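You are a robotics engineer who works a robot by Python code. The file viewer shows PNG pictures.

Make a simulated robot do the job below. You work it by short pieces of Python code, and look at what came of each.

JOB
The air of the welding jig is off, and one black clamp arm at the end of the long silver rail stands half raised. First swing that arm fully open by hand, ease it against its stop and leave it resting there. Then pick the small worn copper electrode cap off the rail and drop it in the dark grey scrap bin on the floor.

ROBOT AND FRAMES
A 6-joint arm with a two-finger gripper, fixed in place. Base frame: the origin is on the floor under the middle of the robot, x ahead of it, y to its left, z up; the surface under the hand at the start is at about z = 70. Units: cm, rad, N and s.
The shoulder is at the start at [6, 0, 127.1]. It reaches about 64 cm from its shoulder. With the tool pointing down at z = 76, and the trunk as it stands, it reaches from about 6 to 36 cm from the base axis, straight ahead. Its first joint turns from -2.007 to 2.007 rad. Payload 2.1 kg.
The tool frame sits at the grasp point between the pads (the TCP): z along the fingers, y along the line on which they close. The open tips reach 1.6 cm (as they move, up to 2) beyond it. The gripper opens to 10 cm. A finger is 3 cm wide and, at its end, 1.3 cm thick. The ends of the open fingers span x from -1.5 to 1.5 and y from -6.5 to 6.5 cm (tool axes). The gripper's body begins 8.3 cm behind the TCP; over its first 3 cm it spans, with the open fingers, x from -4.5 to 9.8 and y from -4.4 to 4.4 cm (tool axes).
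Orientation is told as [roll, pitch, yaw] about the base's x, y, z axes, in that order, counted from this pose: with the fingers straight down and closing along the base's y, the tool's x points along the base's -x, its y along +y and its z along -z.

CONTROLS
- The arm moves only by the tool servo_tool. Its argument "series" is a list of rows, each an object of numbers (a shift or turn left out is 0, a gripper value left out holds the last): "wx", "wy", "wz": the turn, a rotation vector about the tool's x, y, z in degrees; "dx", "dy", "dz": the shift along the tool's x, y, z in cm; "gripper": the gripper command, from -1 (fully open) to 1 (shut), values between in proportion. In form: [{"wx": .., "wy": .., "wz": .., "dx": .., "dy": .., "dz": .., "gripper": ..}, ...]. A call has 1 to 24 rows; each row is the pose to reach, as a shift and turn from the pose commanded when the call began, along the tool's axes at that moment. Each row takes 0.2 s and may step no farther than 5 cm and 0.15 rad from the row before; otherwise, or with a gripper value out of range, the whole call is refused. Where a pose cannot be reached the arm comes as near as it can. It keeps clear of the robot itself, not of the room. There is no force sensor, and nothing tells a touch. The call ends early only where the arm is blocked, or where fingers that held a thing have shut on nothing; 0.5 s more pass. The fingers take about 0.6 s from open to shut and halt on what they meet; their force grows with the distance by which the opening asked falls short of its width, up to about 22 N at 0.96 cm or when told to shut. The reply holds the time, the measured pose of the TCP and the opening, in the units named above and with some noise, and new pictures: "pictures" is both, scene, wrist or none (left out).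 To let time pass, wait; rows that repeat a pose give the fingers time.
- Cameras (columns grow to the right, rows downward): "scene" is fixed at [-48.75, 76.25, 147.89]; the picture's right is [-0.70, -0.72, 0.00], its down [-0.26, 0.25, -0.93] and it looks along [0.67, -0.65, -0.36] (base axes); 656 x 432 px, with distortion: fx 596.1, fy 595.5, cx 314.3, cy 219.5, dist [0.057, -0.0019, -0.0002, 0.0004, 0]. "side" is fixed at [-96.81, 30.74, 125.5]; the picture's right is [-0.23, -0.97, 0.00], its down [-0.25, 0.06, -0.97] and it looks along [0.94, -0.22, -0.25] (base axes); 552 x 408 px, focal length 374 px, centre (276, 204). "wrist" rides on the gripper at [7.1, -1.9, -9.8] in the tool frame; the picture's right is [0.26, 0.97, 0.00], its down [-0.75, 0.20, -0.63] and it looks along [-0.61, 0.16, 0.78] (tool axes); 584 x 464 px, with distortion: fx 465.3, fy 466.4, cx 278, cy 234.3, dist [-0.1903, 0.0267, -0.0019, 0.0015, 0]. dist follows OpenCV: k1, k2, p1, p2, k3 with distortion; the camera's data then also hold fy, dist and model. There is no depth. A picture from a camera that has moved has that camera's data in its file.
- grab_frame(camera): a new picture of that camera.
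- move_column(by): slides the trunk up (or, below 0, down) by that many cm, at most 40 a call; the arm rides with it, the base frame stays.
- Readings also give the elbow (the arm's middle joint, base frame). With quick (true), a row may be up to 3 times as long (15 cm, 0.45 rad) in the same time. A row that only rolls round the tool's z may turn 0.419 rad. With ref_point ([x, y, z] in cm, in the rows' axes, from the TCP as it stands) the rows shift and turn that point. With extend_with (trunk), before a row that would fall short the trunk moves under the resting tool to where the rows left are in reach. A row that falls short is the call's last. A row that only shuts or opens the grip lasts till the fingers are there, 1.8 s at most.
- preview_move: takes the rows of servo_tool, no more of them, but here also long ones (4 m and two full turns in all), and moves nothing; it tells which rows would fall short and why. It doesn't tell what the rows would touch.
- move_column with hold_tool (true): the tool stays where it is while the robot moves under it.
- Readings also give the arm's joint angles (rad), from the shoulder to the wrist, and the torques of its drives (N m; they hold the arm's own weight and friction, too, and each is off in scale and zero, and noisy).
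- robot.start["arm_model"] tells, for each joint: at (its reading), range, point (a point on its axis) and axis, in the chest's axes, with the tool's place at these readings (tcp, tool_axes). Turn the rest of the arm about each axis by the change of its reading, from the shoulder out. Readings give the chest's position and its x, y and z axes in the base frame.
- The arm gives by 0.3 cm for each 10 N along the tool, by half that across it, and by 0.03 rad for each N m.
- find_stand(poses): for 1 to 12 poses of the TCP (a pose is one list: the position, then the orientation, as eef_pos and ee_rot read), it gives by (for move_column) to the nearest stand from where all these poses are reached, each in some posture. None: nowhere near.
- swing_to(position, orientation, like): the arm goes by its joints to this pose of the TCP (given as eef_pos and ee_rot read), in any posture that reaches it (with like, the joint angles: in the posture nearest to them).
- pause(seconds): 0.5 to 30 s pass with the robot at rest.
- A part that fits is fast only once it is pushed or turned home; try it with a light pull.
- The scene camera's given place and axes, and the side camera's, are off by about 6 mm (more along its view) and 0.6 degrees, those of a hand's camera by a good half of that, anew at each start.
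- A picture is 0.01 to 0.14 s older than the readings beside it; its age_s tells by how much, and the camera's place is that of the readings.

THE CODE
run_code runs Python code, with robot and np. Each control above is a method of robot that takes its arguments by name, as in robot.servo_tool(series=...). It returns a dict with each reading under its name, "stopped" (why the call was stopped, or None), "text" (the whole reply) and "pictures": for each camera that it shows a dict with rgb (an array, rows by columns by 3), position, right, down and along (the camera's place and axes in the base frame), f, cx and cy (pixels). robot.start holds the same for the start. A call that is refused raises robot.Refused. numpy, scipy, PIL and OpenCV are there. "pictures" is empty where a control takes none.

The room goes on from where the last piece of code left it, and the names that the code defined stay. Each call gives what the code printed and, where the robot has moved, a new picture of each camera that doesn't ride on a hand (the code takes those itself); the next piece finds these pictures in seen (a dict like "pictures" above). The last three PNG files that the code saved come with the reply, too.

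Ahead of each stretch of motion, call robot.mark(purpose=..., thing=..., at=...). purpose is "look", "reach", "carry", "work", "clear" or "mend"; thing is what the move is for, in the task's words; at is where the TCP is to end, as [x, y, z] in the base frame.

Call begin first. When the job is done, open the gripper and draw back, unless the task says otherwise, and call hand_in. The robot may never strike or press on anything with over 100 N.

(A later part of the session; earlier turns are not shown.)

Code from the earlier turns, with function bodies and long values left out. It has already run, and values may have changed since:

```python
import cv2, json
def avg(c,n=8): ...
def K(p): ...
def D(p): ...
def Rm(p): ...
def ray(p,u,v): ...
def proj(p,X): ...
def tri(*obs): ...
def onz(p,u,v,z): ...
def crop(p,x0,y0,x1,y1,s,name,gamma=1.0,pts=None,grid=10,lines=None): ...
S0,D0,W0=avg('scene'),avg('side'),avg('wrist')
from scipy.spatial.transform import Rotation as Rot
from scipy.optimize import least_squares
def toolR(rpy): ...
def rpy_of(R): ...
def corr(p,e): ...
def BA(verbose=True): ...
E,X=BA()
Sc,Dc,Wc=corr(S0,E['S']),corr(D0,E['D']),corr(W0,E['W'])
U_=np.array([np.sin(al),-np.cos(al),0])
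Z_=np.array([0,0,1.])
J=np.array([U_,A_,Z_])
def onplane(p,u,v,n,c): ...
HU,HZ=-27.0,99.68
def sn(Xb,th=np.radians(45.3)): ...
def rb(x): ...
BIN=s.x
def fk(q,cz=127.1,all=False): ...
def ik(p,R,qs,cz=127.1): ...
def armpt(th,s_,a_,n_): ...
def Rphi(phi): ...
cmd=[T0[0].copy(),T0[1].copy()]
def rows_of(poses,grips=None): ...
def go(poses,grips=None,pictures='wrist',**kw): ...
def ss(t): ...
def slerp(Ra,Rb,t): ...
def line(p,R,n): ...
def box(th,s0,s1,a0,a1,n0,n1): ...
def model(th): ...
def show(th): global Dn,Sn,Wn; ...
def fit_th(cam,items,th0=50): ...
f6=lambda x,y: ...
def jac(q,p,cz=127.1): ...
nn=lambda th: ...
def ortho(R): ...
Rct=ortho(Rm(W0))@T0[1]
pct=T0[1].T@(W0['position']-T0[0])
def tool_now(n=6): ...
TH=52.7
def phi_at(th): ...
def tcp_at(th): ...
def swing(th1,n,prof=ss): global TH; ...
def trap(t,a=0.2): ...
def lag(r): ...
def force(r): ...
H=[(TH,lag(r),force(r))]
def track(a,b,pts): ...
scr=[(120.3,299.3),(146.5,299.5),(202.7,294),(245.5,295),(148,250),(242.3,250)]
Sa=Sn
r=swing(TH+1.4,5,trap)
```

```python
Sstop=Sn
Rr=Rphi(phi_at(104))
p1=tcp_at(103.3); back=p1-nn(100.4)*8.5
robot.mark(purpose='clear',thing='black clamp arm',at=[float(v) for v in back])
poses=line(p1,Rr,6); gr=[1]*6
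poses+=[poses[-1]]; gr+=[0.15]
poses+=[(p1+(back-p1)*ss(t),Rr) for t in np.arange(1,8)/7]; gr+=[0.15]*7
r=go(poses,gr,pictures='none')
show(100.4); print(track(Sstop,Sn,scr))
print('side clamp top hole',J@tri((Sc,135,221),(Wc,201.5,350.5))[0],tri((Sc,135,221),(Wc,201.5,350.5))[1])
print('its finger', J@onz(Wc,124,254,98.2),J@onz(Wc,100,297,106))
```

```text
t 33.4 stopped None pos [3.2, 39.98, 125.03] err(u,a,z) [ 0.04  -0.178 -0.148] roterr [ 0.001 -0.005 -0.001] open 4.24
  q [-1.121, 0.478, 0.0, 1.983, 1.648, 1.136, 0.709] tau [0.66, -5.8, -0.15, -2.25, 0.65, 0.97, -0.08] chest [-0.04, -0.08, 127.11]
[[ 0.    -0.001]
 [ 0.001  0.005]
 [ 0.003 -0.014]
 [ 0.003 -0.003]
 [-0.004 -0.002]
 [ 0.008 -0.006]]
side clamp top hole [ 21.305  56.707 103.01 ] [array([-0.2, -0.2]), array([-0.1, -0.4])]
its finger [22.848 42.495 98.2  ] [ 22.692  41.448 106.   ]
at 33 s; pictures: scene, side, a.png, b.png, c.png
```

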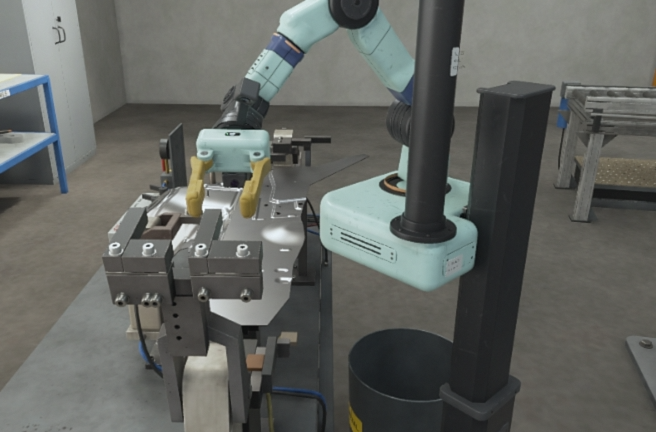

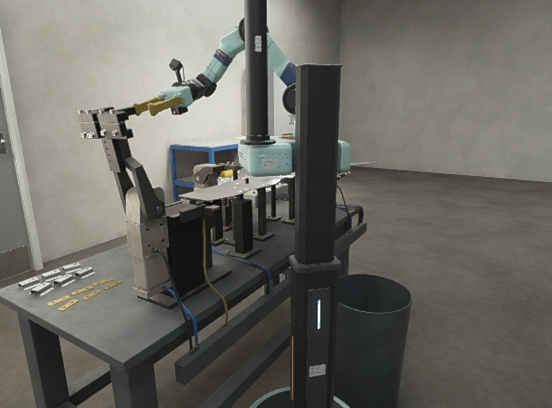

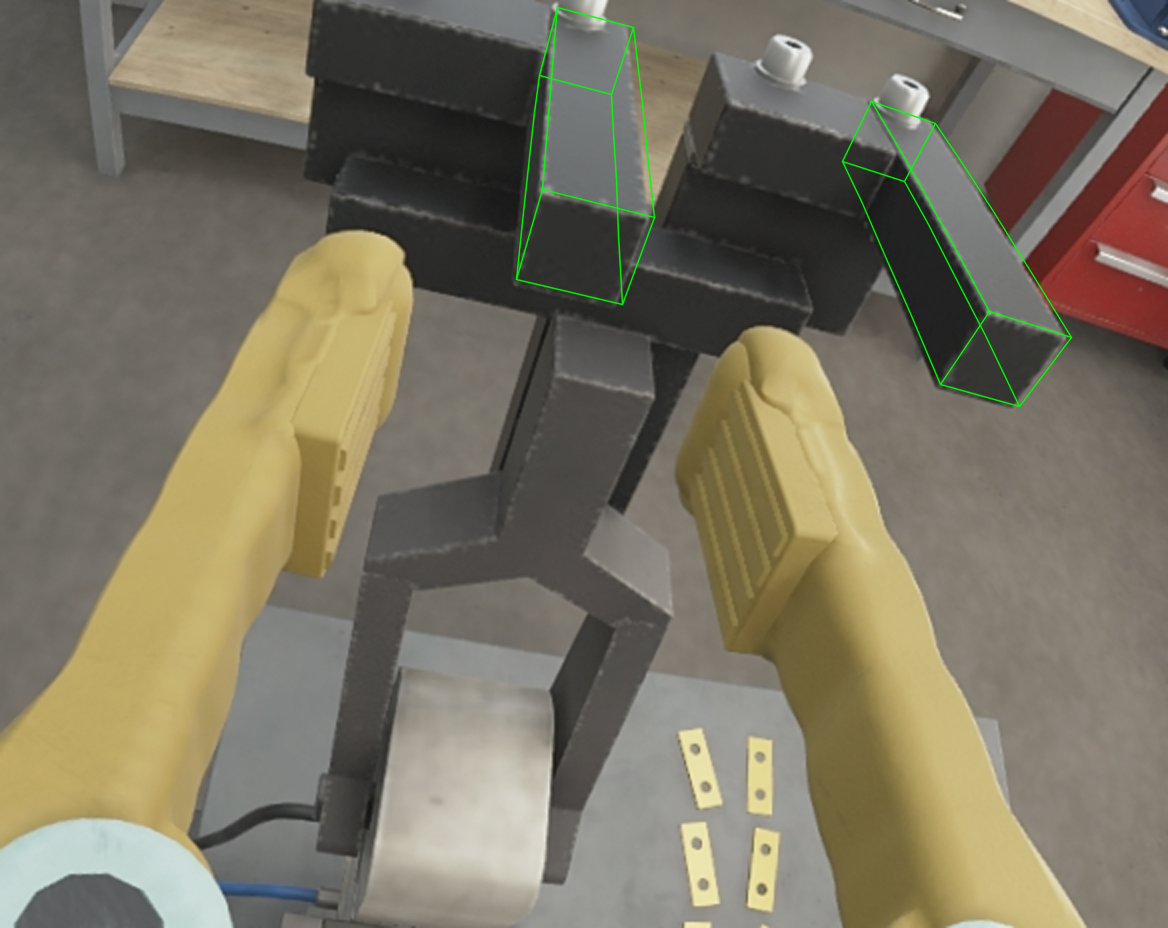

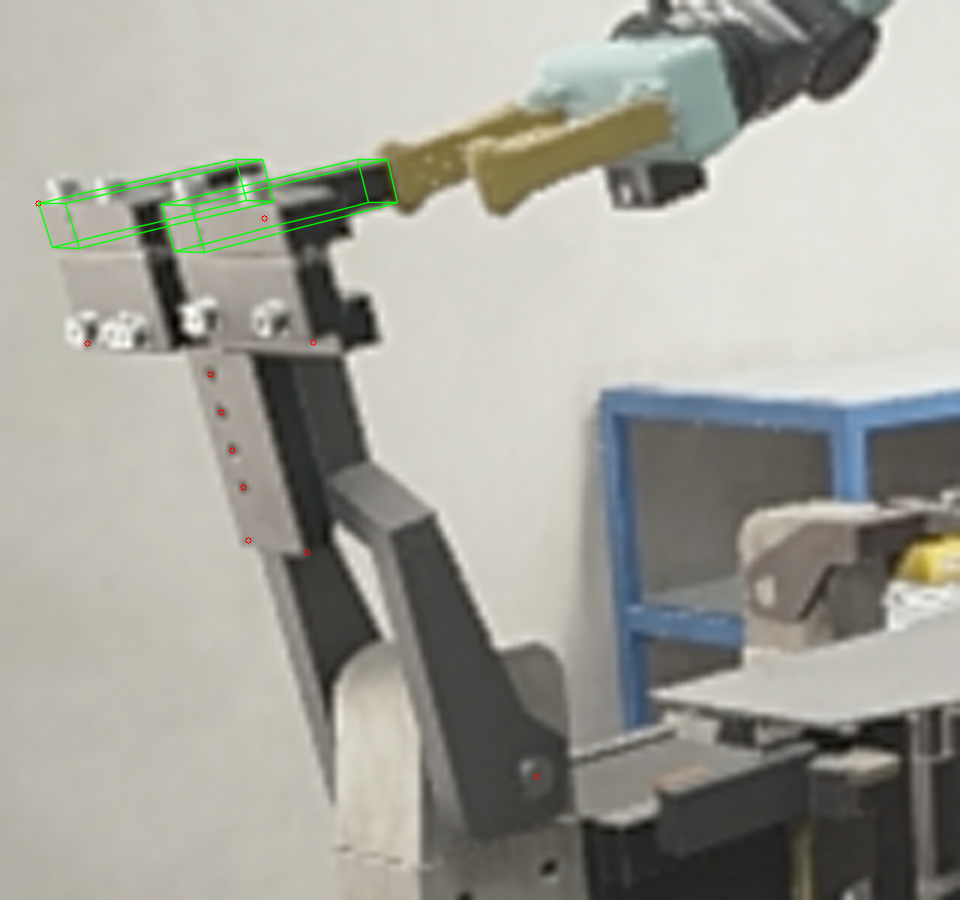

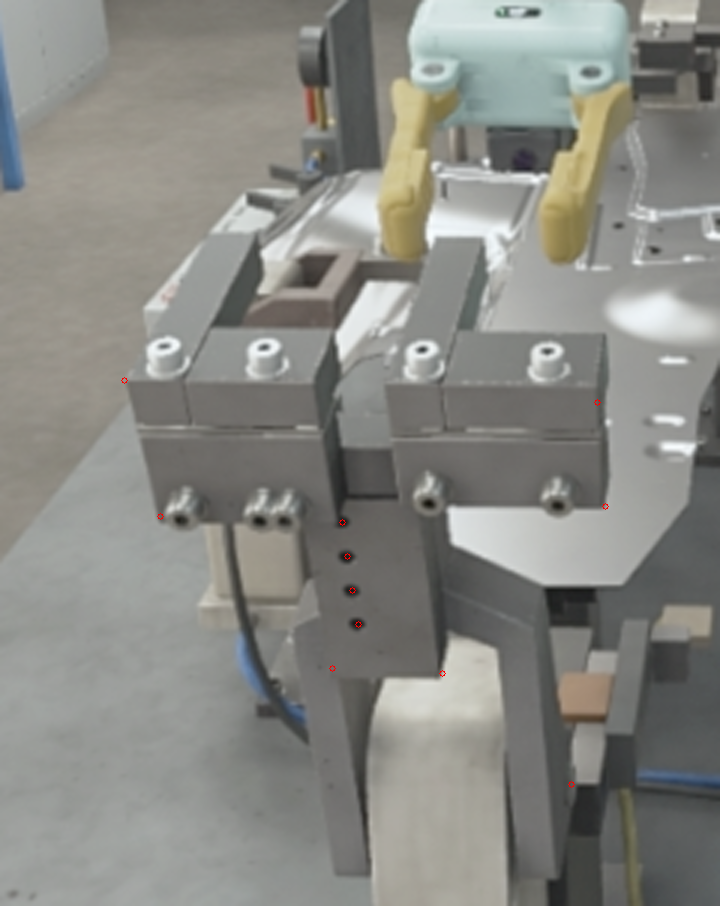

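```python
RC=Rphi(90); cap=X['cap'].copy()
pre=np.array([cap[0],cap[1],105.5])
n=20; p0=cmd[0].copy(); mid=np.array([*(pre[:2]-U_[:2]*6),120.])
poses=[]
for t in np.arange(1,n+1)/n:
    s_=ss(t); poses.append(((1-s_)**2*p0+2*s_*(1-s_)*mid+s_**2*pre,slerp(cmd[1],RC,s_)))
q=r['joint angles']
for p,R in poses[1::2]:
    q,e=ik(p,R,q);print(J@p,q.round(2),round(e,2))
print(max(np.linalg.norm(poses[i+1][0]-poses[i][0]) for i in range(n-1)))
pv=robot.preview_move(series=rows_of(poses))['text'];print(pv)
if 'every row' in pv:
    robot.mark(purpose='reach',thing='copper electrode cap',at=[float(cap[0]),float(cap[1]),100.4])
    r=go(poses,pictures='none')
    W3,S3,D3=avg('wrist',6),avg('scene',6),avg('side',6)
    def cyl(c,z0,z1,rad):
        a=np.linspace(0,2*np.pi,25);return [np.c_[c[0]+rad*np.cos(a),c[1]+rad*np.sin(a),np.full(25,z)] for z in(z0,z1)]
    crop(corr(W3,E['W']),0,0,584,464,2,'a.png',1,grid=0,lines=cyl(cap,98.2,100.4,.8))
    u,v=proj(corr(W3,E['W']),cap)[0].astype(int)
    crop(W3,u-60,v-60,u+60,v+60,8,'b.png',0.8)
    crop(D3,215,140,280,200,14,'c.png',0.8,grid=5)
```

```text
[-24.102  30.717 124.881] [-1.06  0.46  0.    1.99  1.57  1.15  0.74] 0.0
[-18.777  30.968 124.001] [-0.89  0.4   0.    2.02  1.36  1.19  0.79] 0.0
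[-11.584  31.3   122.506] [-0.68  0.38  0.    1.98  1.09  1.25  0.84] 0.0
[ -3.898  31.644 120.378] [-0.49  0.4   0.    1.88  0.83  1.29  0.86] 0.0
[  3.159  31.944 117.67 ] [-0.37  0.47  0.    1.77  0.61  1.26  0.86] 0.0
[  8.855  32.166 114.553] [-0.31  0.53  0.    1.71  0.44  1.16  0.87] 0.0
[ 12.888  32.303 111.329] [-0.3   0.59  0.    1.71  0.29  1.    0.91] 0.0
[ 15.346  32.366 108.415] [-0.32  0.64  0.    1.75  0.16  0.82  0.99] 0.0
[ 16.57   32.383 106.305] [-0.35  0.68  0.    1.78  0.05  0.69  1.1 ] 0.0
[ 16.93   32.385 105.5  ] [-0.36  0.7   0.    1.8  -0.    0.64  1.15] 0.0
3.99699932488746
every row is in reach
t 37.7 stopped None pos [35.12, 10.8, 105.58] err(u,a,z) [0.153 0.145 0.08 ] roterr [-0.003 -0.003  0.002] open 4.24
  q [-0.356, 0.703, 0.0, 1.789, -0.007, 0.649, 1.148] tau [-0.18, -6.51, -0.19, -1.76, -0.02, -0.01, -0.02] chest [-0.03, -0.11, 127.11]
at 38 s; pictures: scene, side, a.png, b.png, c.png
```

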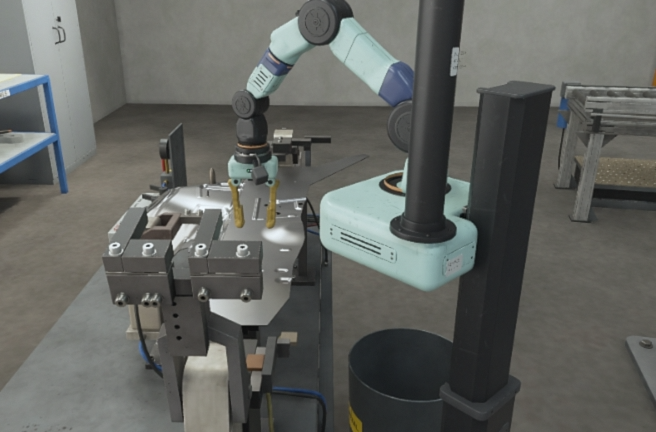

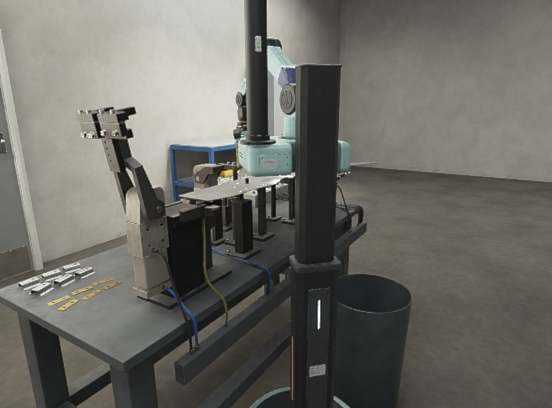

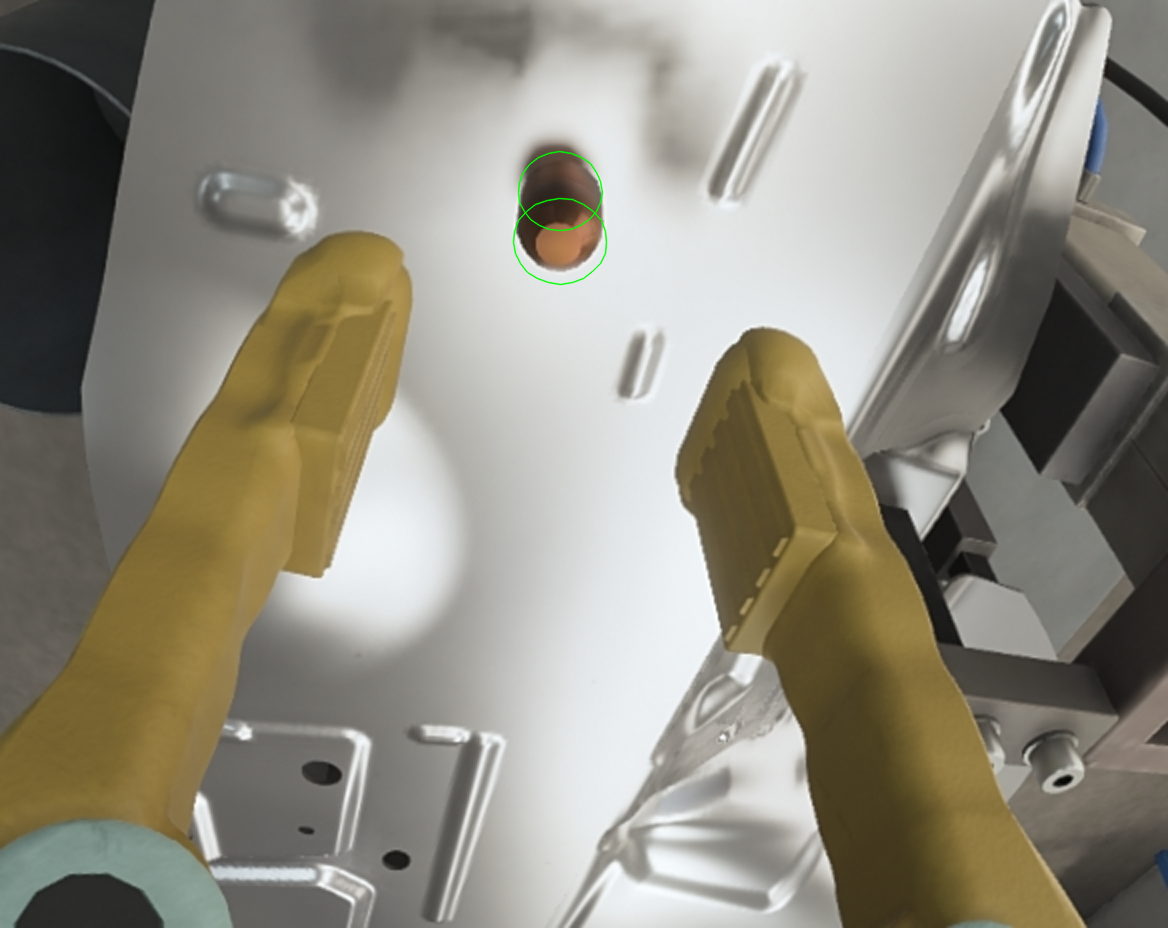

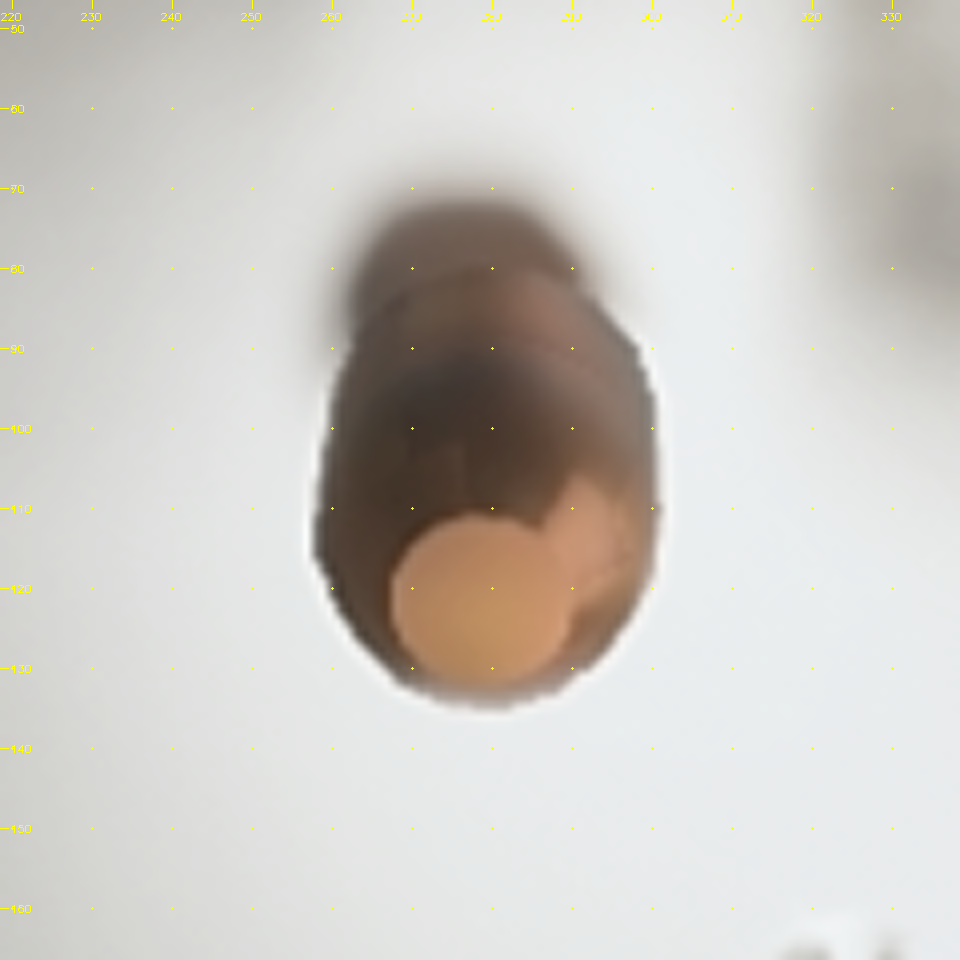

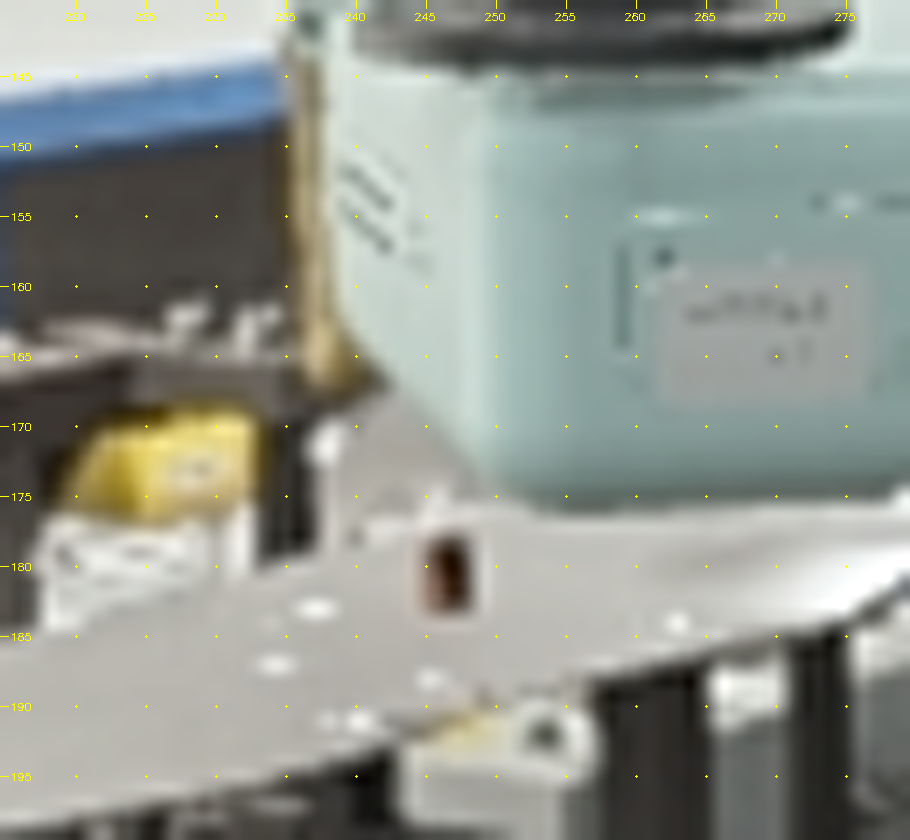

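```python
W3c=corr(W3,E['W'])
print('slot1',tri((W3c,377.5,65),(Wc,136.5,181.5),(Sc,237.5,257)))
print('slot2',tri((W3c,320.5,181),(Wc,96,200.5),(Sc,243.6,245.4)))
top=tri((W3c,278.7,121.7),(Sc,255.3,242.6),(Dc,246.6,178));print('top',top)
for z in (98.0,98.2,98.4):
    pts_=[onz(W3c,*uv,z)[:2] for uv in [(262.5,90),(268,83),(280,79.7),(291,82.5),(298,90),(300.3,97)]]
    s=least_squares(lambda x:[np.linalg.norm(p-x[:2])-x[2] for p in pts_],[35,11,.8]);print(z,s.x)
print(tool_now(),cmd[0])
crop(S0,300,160,500,310,5,'a.png',0.8)
crop(D0,225,120,365,200,7,'b.png',0.8)
print('rail edge',[ (J@onz(Sc,*uv,98.2)).round(1) for uv in [(267.3,324.6),(289,298),(292,270),(304,241),(303,210),(310,185),(368,157)]])
print('table edge',[(J@onz(Dc,*uv,70)).round(1) for uv in [(124,363),(290,259),(357,213)]])
```

```text
slot1 (array([35.63, 14.57, 98.37]), [array([1. , 1.1]), array([ 0.2, -0.4]), array([ 0.1, -0.1])])
slot2 (array([39.08, 10.42, 98.4 ]), [array([0.7, 1.5]), array([ 0.4, -0.5]), array([ 0.1, -0. ])])
top (array([ 34.98,  10.73, 100.28]), [array([-0.1,  0.1]), array([-0.2,  0.6]), array([ 0.2, -0.3])])
98.0 [35.101 10.722  0.773]
98.2 [35.028 10.765  0.764]
98.4 [34.955 10.807  0.755]
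(array([ 35.174,  10.656, 105.536]), array([[-0.705,  0.709,  0.002],
       [ 0.709,  0.705, -0.003],
       [-0.004, -0.001, -1.   ]])) [ 34.909  10.806 105.5  ]
rail edge [array([-9.1, 27.6, 98.2]), array([-0.7, 24.8, 98.2]), array([ 9.8, 24.8, 98.2]), array([23.1, 23.1, 98.2]), array([40.9, 24. , 98.2]), array([59.4, 22.8, 98.2]), array([86.6,  5.9, 98.2])]
table edge [array([-47.2,  19.8,  70. ]), array([22.8, 17.5, 70. ]), array([94.7, 18. , 70. ])]
at 38 s; pictures: a.png, b.png
```

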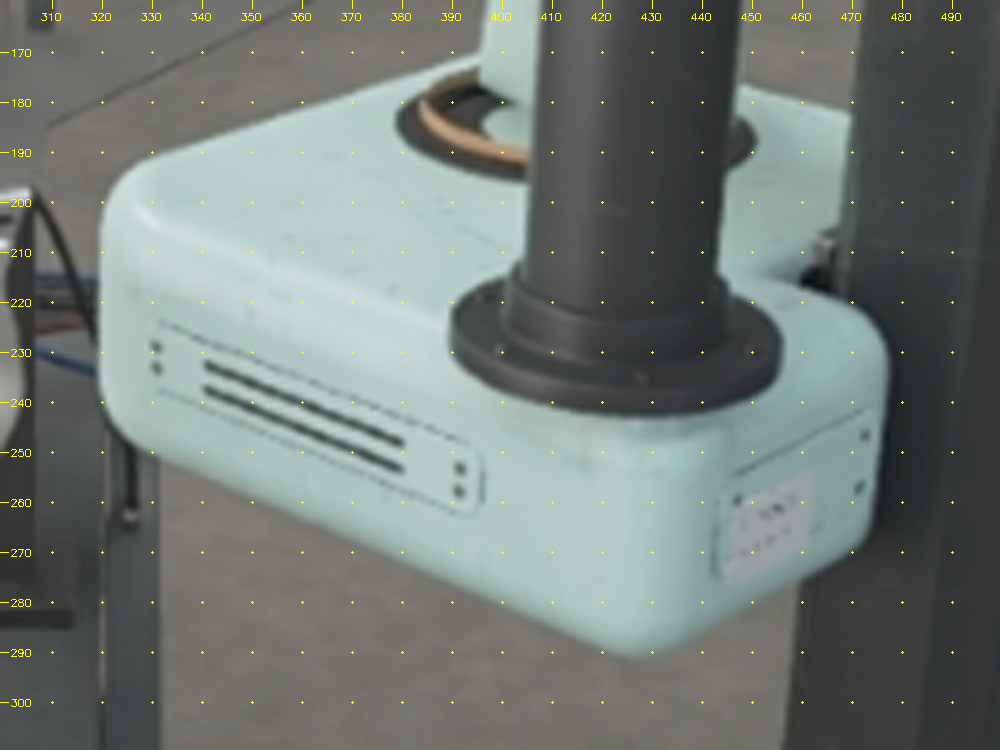

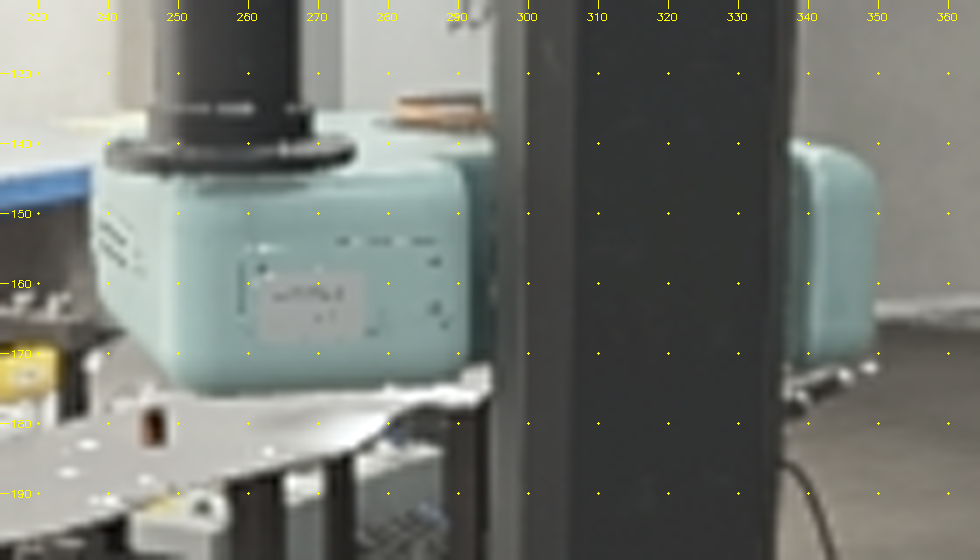

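```python
g_=np.array([34.76,10.86,100.47])
poses=line(g_,RC,7); gr=list(np.linspace(0.15,0.35,5))+[.35,.35]
poses+=[poses[-1]];gr+=[1]
r=go(poses,gr,pictures='none')
W4=avg('wrist',3);crop(W4,0,0,584,464,2,'a.png',0.9,grid=0)
crop(avg('side',4),215,140,280,200,14,'c.png',0.8,grid=5)
for nm,a,b in [('corner',(320,220),(237.5,151)),('tan',(297,332),(219.5,206)),('vent',(341,233),(239.3,151.5))]:
    t_=tri((Sc,*a),(Dc,*b));print(nm,t_,J@t_[0])
```

```text
t 40.1 stopped None pos [34.99, 10.74, 100.43] err(u,a,z) [ 0.247  0.079 -0.04 ] roterr [-0.001 -0.004  0.002] open 1.59
  q [-0.358, 0.873, 0.0, 1.778, -0.005, 0.487, 1.15] tau [0.26, -6.15, -0.2, -1.78, 0.04, 0.03, -0.05] chest [-0.03, -0.1, 127.11]
corner (array([ 11.37,  16.6 , 113.14]), [array([-0.9,  2.7]), array([ 0.6, -1.4])]) [ -3.767  19.765 113.14 ]
tan (array([ 9.87, 22.75, 97.05]), [array([ 0.1, -0.2]), array([-0.1,  0.1])]) [-9.188 23.034 97.05 ]
vent (array([  6.37,  16.97, 113.14]), [array([ 0.1, -0.4]), array([-0.1,  0.2])]) [ -7.553  16.478 113.14 ]
at 40 s; pictures: scene, side, a.png, c.png
```

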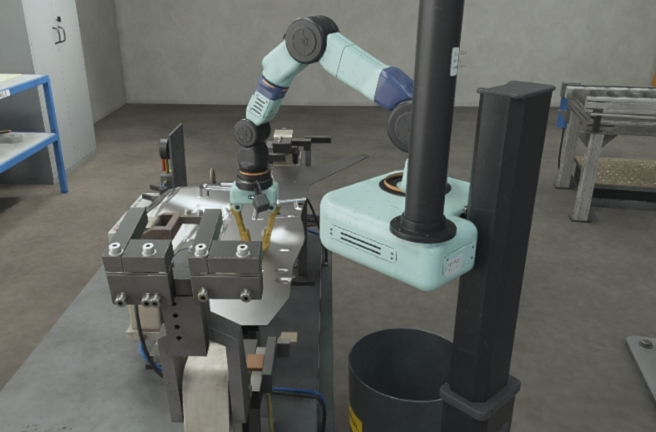

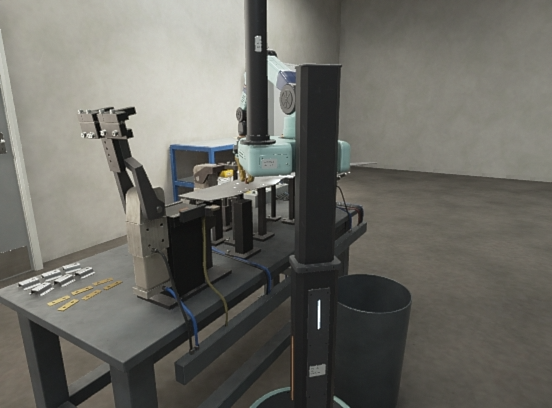

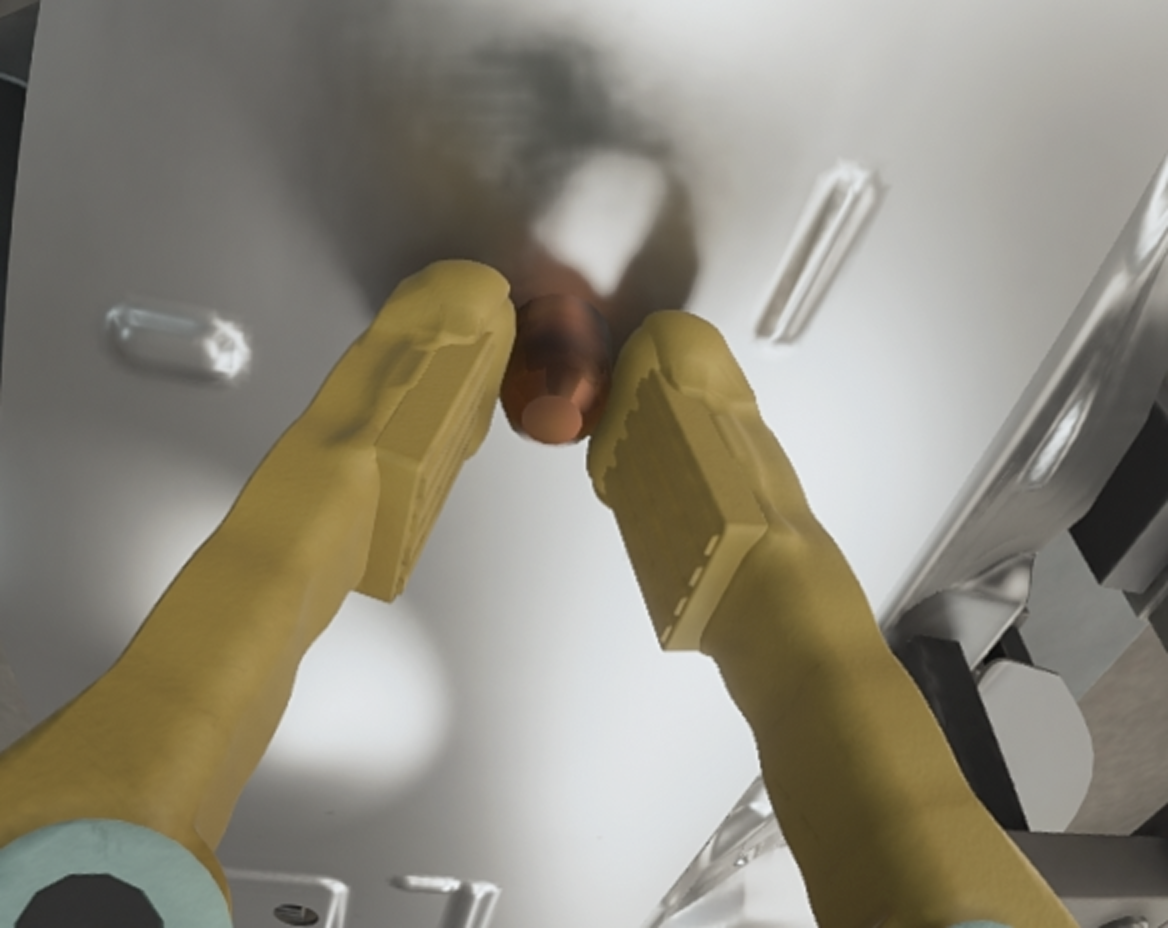

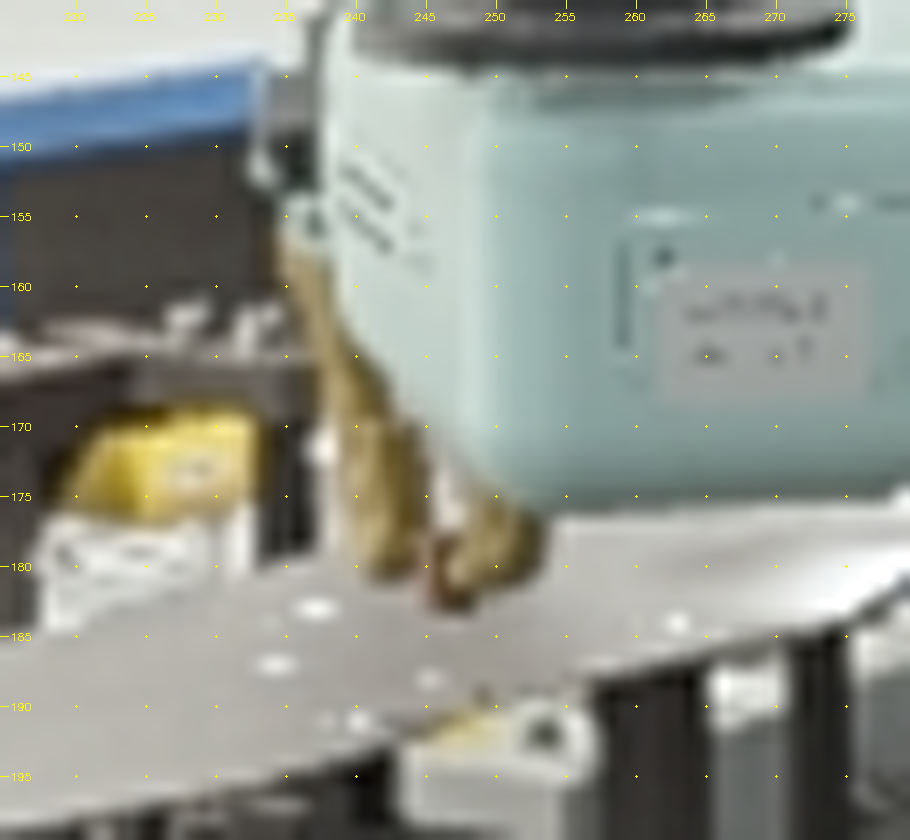

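```python
qg=np.array(r['joint angles'])
def camat(p,R):
    c=dict(W0);c['position']=p+R@pct;c['right'],c['down'],c['along']=Rct@R.T;return c
out=(BIN[:2]-[6,0]);out/=np.linalg.norm(out)
a=np.linspace(0,2*np.pi,12,endpoint=False);bot=np.c_[BIN[0]+15.5*np.cos(a),BIN[1]+15.5*np.sin(a),np.ones(12)]
res=[]
for z in (88,92):
 for xaz in (58,35,10):
  for taz in (-30,-10,10,30):
   for tilt in (25,33):
    R=toolR([0,0,np.radians(xaz-180)]);d=np.array([np.cos(np.radians(taz)),np.sin(np.radians(taz)),0])
    R=Rot.from_rotvec(np.cross(-Z_,d)*np.radians(tilt)).as_matrix()@R
    p=np.r_[BIN[:2]-out*2.5,z];q,e=ik(p,R,qg+[1.3,0,0,0,0,0,0])
    uv=proj(camat(p-[0,0,29],R),bot);vis=((uv[:,0]>0)&(uv[:,0]<584)&(uv[:,1]>0)&(uv[:,1]<464)).sum()
    if e<.05 and vis>=11: print(z,xaz,taz,tilt,q.round(2),vis,uv.mean(0).round(),np.abs(q-qg).sum().round(2))
```

```text
88 10 -10 33 [1.22 1.94 0.   0.28 0.76 0.75 1.23] 12 [169. 154.] 5.24
92 10 -30 33 [1.14 1.44 0.   1.22 1.6  0.32 0.31] 11 [105. 105.] 5.23
92 10 -10 25 [1.16 1.59 0.   0.73 0.61 0.66 1.35] 12 [195. 105.] 4.27
92 10 -10 33 [1.22 1.58 0.   0.87 0.96 0.61 0.97] 12 [167. 154.] 4.46
at 40 s; pictures: none, as the robot has not moved
```

```python
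R=toolR([0,0,np.radians(10-180)]);d=np.array([np.cos(np.radians(-10)),np.sin(np.radians(-10)),0])
RB=Rot.from_rotvec(np.cross(-Z_,d)*np.radians(29)).as_matrix()@R
pB=np.r_[BIN[:2]-out*2.5,92.]
up=cmd[0]+[0,0,8]
sh=np.array([6.,0]);pol=lambda p:np.array([np.linalg.norm(p[:2]-sh),np.arctan2(p[1],p[0]-6)])
sw=[]
for t in np.arange(1,25)/24:
    s_=trap(t,0.3);ra=pol(up)+(pol(pB)-pol(up))*[s_**1.5,s_]
    z=up[2]+(pB[2]-up[2])*max(0,(s_-.3)/.7)**1.6
    sw.append((np.r_[sh+ra[0]*np.array([np.cos(ra[1]),np.sin(ra[1])]),z],slerp(RC,RB,s_)))
q=qg
for p,R in sw[1::2]:
    q,e=ik(p,R,q);print(J@p,q.round(2),round(e,2))
print('chest bottom',onplane(Dc,262,176,np.array([1.,0,0]),-11))
robot.mark(purpose='carry',thing='copper electrode cap',at=[float(pB[0]),float(pB[1]),64.])
r=go(line(up,RC,6),pictures='none')
pv=robot.preview_move(series=rows_of(sw))['text'];print(pv)
if not r['stopped'] and r['opening']>1.2 and 'every row' in pv:
    r=go(sw,pictures='none')
W5=corr(avg('wrist',3),E['W']);crop(W5,0,0,584,464,2,'a.png',0.7,grid=0,lines=cyl(BIN,1,BIN[2],BIN[3]),pts=[[pB[0],pB[1],50.5],[pB[0],pB[1],1]])
```

```text
[ 17.419  32.058 108.47 ] [-0.34  0.6   0.    1.8   0.01  0.73  1.15] 0.0
[ 19.338  31.295 108.47 ] [-0.26  0.59  0.    1.83  0.04  0.69  1.16] 0.0
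[ 22.559  29.904 108.47 ] [-0.12  0.58  0.    1.85  0.09  0.64  1.16] 0.0
[ 26.955  27.585 108.47 ] [0.06 0.58 0.   1.86 0.19 0.58 1.14] 0.0
[ 31.483  24.493 107.948] [0.25 0.62 0.   1.84 0.31 0.53 1.09] 0.0
[ 35.787  20.642 106.251] [0.44 0.71 0.   1.8  0.48 0.48 1.01] 0.0
[ 39.719  15.983 103.785] [0.63 0.84 0.   1.71 0.67 0.45 0.9 ] 0.0
[ 43.111  10.505 100.689] [0.81 1.01 0.   1.57 0.83 0.45 0.84] 0.0
[45.669  4.569 97.234] [0.97 1.21 0.   1.35 0.9  0.48 0.87] 0.0
[47.036 -0.187 94.418] [1.09 1.39 0.   1.11 0.87 0.54 0.98] 0.0
[47.624 -3.193 92.618] [1.16 1.52 0.   0.91 0.82 0.59 1.1 ] 0.0
[47.778 -4.218 92.   ] [1.19 1.58 0.   0.81 0.79 0.62 1.15] 0.0
chest bottom [-11.     14.004 109.334]
t 41.7 stopped None pos [34.91, 10.83, 108.69] err(u,a,z) [0.127 0.085 0.22 ] roterr [-0.001 -0.004  0.002] open 1.59
  q [-0.358, 0.606, 0.0, 1.787, -0.003, 0.745, 1.148] tau [0.05, -5.49, -0.22, -2.58, 0.05, 0.06, -0.04] chest [-0.04, -0.1, 127.11]
every row is in reach
t 46.8 stopped None pos [30.98, -36.98, 92.08] err(u,a,z) [0.292 0.143 0.08 ] roterr [-0.004 -0.003  0.003] open 1.59
  q [1.182, 1.59, 0.0, 0.782, 0.778, 0.63, 1.173] tau [0.19, -8.44, -0.25, -2.38, 0.48, -0.04, -0.07] chest [0.02, -0.05, 127.08]
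at 47 s; pictures: scene, side, a.png
```

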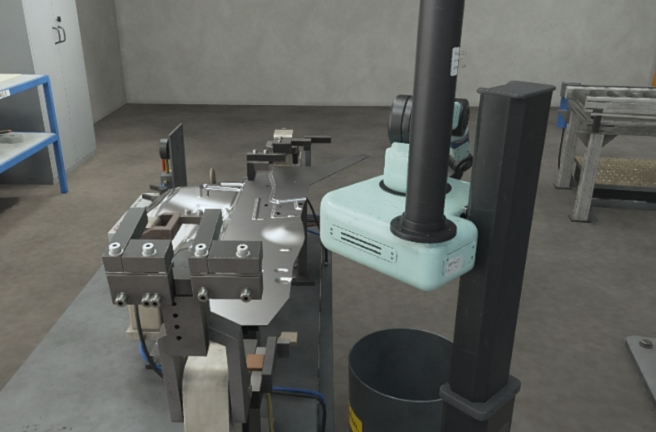

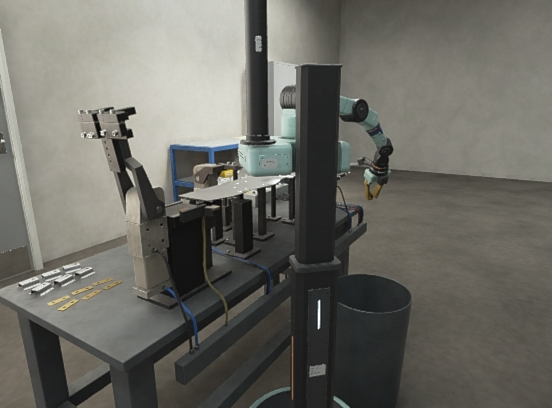

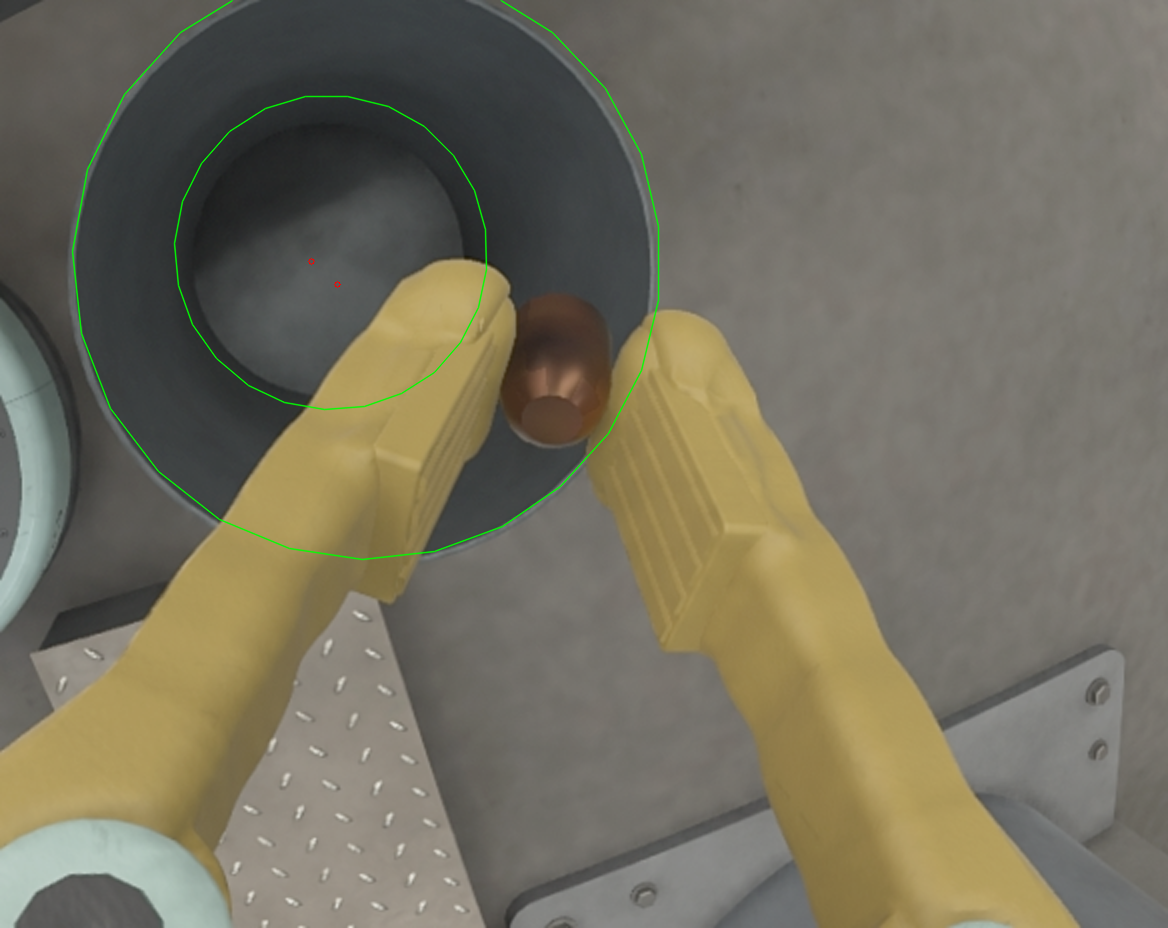

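```python
print('nearest post foot',onz(Dc,243,254,71),'hose',onz(Dc,227,315,65))
r=robot.move_column(by=-30);print(r['text'])
cmd[0]=cmd[0]+[0,0,-30]
W6=corr(avg('wrist',3),E['W']);crop(W6,0,0,584,464,2,'a.png',0.7,grid=0,pts=[[*r['eef_pos'][:2],1]])
```

```text
nearest post foot [34.987 12.842 71.   ] hose [ 3.547 22.366 65.   ]
clock: 51.7
eef_pos: [31.08, -37.1, 62.23]
ee_rot: [0.192, 0.475, -2.917]
opening: 1.59
joint angles: [1.182, 1.587, 0.0, 0.784, 0.777, 0.63, 1.175]
joint torques: [0.26, -7.85, -0.26, -2.96, 0.49, 0.06, -0.08]
elbow: [14.24, -20.21, 93.94]
trunk travel left (down, up): [-60.6, 38.4]
chest position: [0.03, 0.08, 97.09]
chest axes: [[1.0, 0.0, 0.0], [0.0, 1.0, 0.0001], [0.0, -0.0001, 1.0]]
at 52 s; pictures: scene, side, a.png
```

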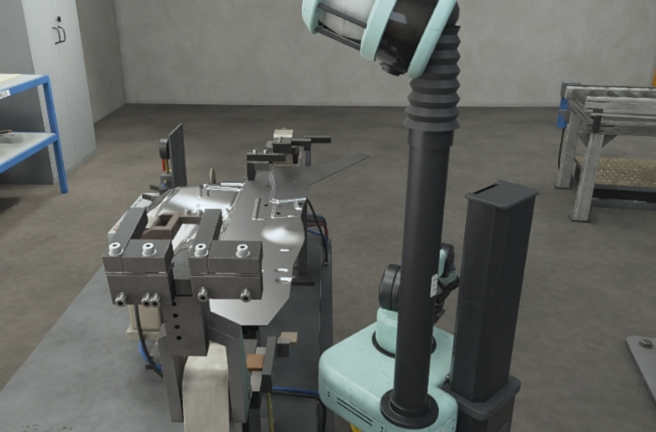

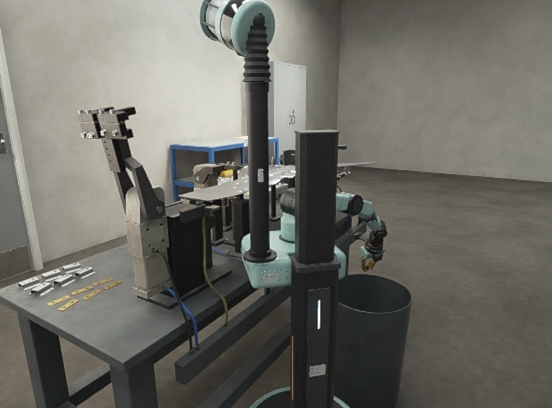

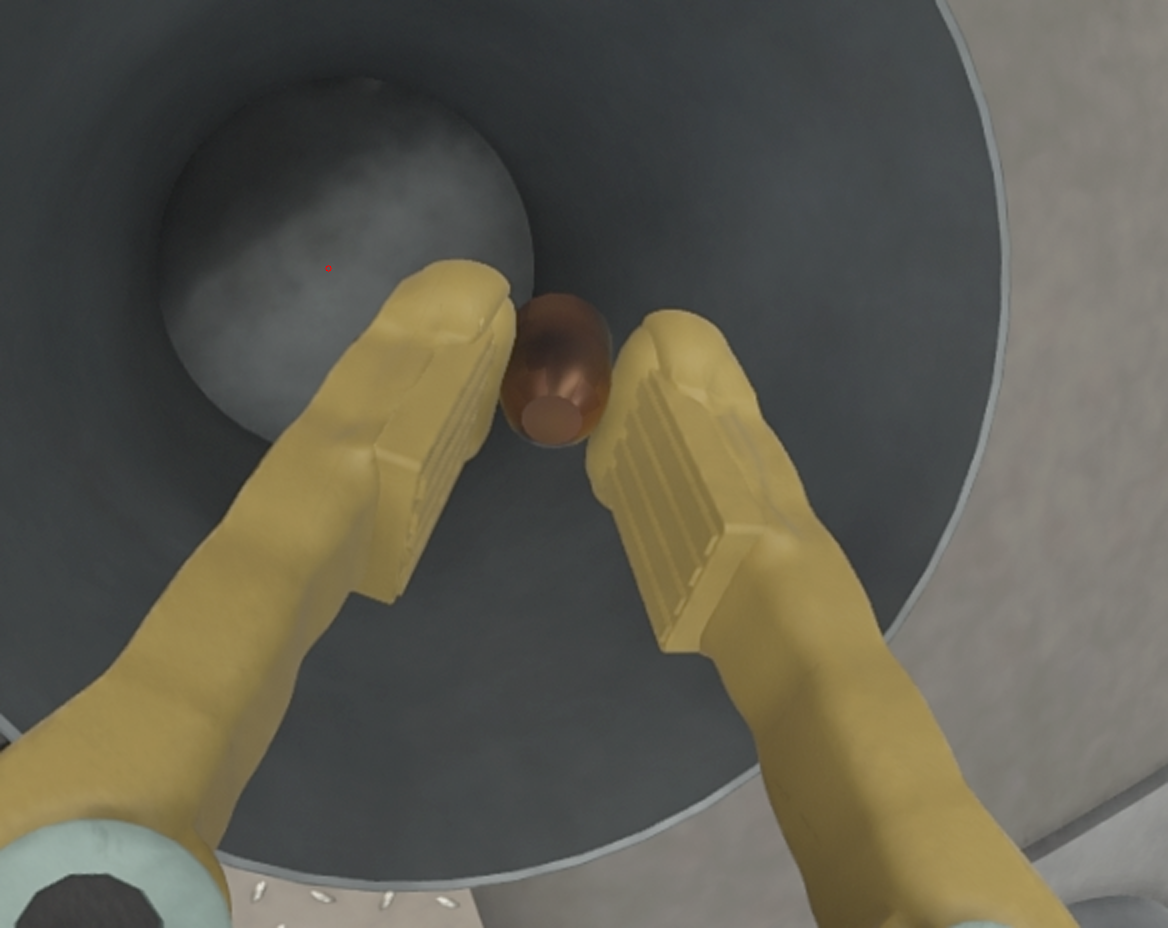

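```python
fin=cmd[0]+np.r_[-out*4,16]
robot.mark(purpose='clear',thing='copper electrode cap',at=[float(v) for v in fin])
r=go([(cmd[0].copy(),cmd[1].copy())],[-1],pictures='none')
W7=corr(avg('wrist',1),E['W']);crop(W7,0,0,584,464,2,'a.png',0.7,grid=0)
```

```text
t 53.1 stopped None pos [30.97, -36.98, 62.18] err(u,a,z) [0.285 0.136 0.18 ] roterr [-0.004 -0.003  0.003] open 10.01
  q [1.182, 1.592, 0.0, 0.775, 0.773, 0.634, 1.178] tau [0.26, -8.25, -0.18, -2.57, 0.4, 0.0, -0.04] chest [0.03, 0.09, 97.09]
at 54 s; pictures: scene, side, a.png
```

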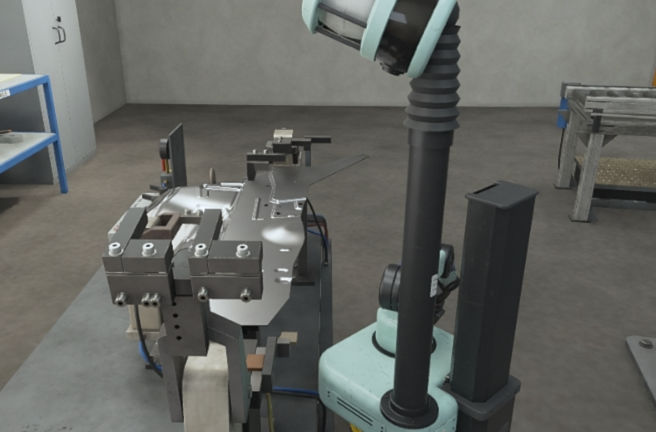

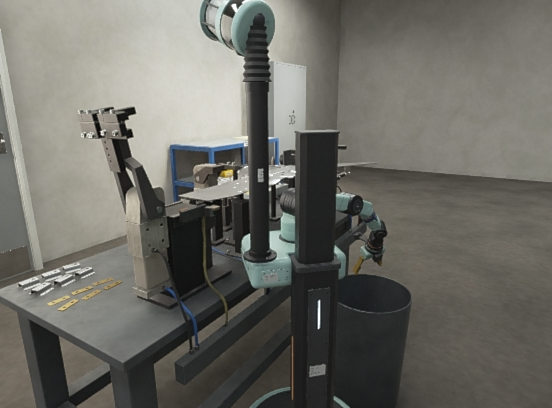

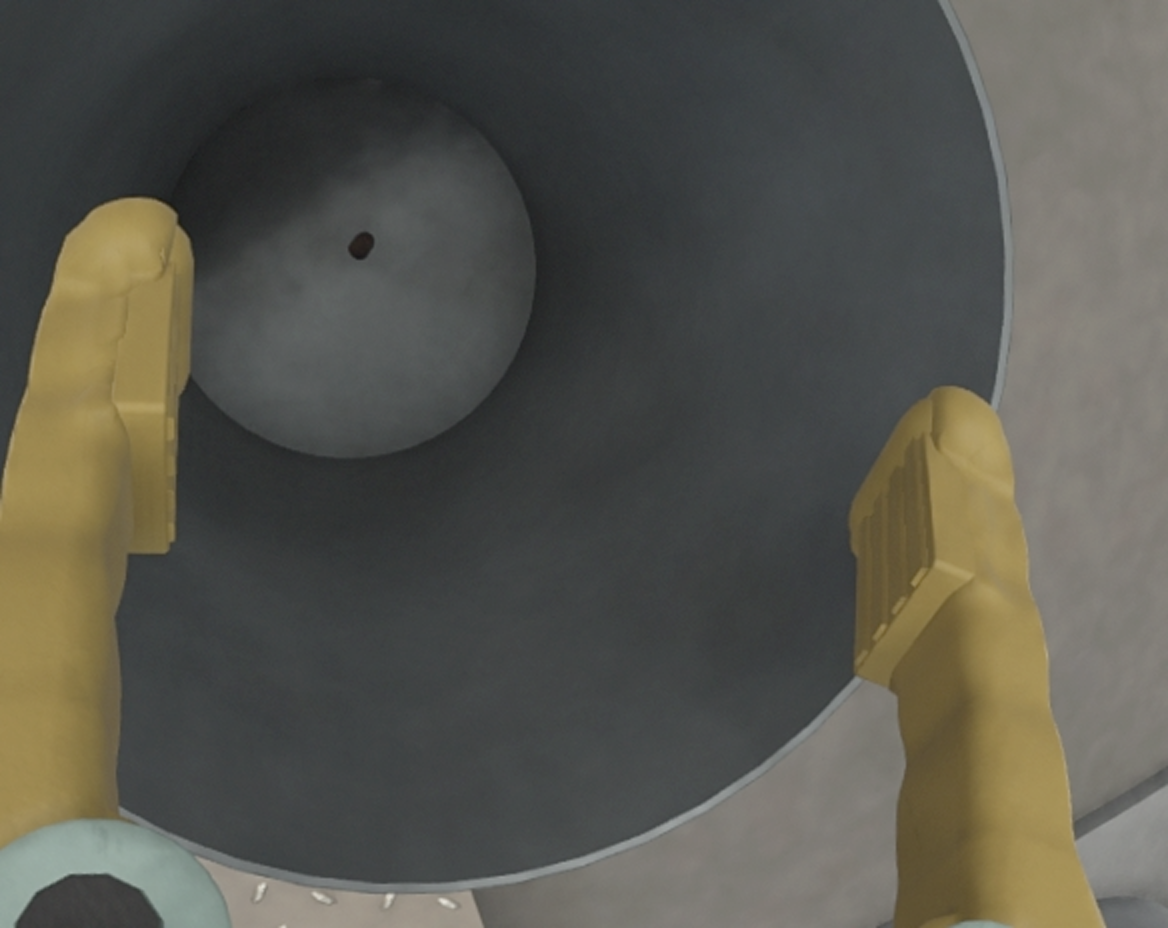

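```python
poses=line(fin,cmd[1],9);q=r['joint angles']
for p,R in poses[::2]:
    q,e=ik(p,R,q,97.1);print(q.round(2),round(e,2))
pv=robot.preview_move(series=rows_of(poses))['text'];print(pv)
if 'every row' in pv: r=go(poses,pictures='none')
Se=avg('scene',4);print('clamp shift px',track(Sstop,Se,scr))
crop(avg('wrist',3),0,0,584,464,2,'a.png',0.6,grid=0)
```

```text
[1.19 1.54 0.   0.87 0.81 0.6  1.13] 0.0
[1.19 1.33 0.   1.15 0.88 0.56 1.04] 0.0
[1.2  1.09 0.   1.39 0.89 0.56 1.03] 0.0
[1.21 0.89 0.   1.54 0.82 0.6  1.09] 0.0
[1.21 0.81 0.   1.58 0.79 0.63 1.14] 0.0
every row is in reach
t 55.8 stopped None pos [28.61, -33.81, 78.19] err(u,a,z) [ 0.299 -0.069  0.19 ] roterr [-0.004 -0.003  0.003] open 10.01
  q [1.21, 0.819, 0.0, 1.56, 0.784, 0.637, 1.141] tau [0.49, -7.56, -0.22, -2.23, 0.45, 0.11, -0.08] chest [0.03, 0.09, 97.09]
clamp shift px [[ 0.036 -0.02 ]
 [-0.007  0.016]
 [-0.03  -0.026]
 [ 0.011 -0.042]
 [-0.009  0.021]
 [ 0.012  0.007]]
at 56 s; pictures: scene, side, a.png
```

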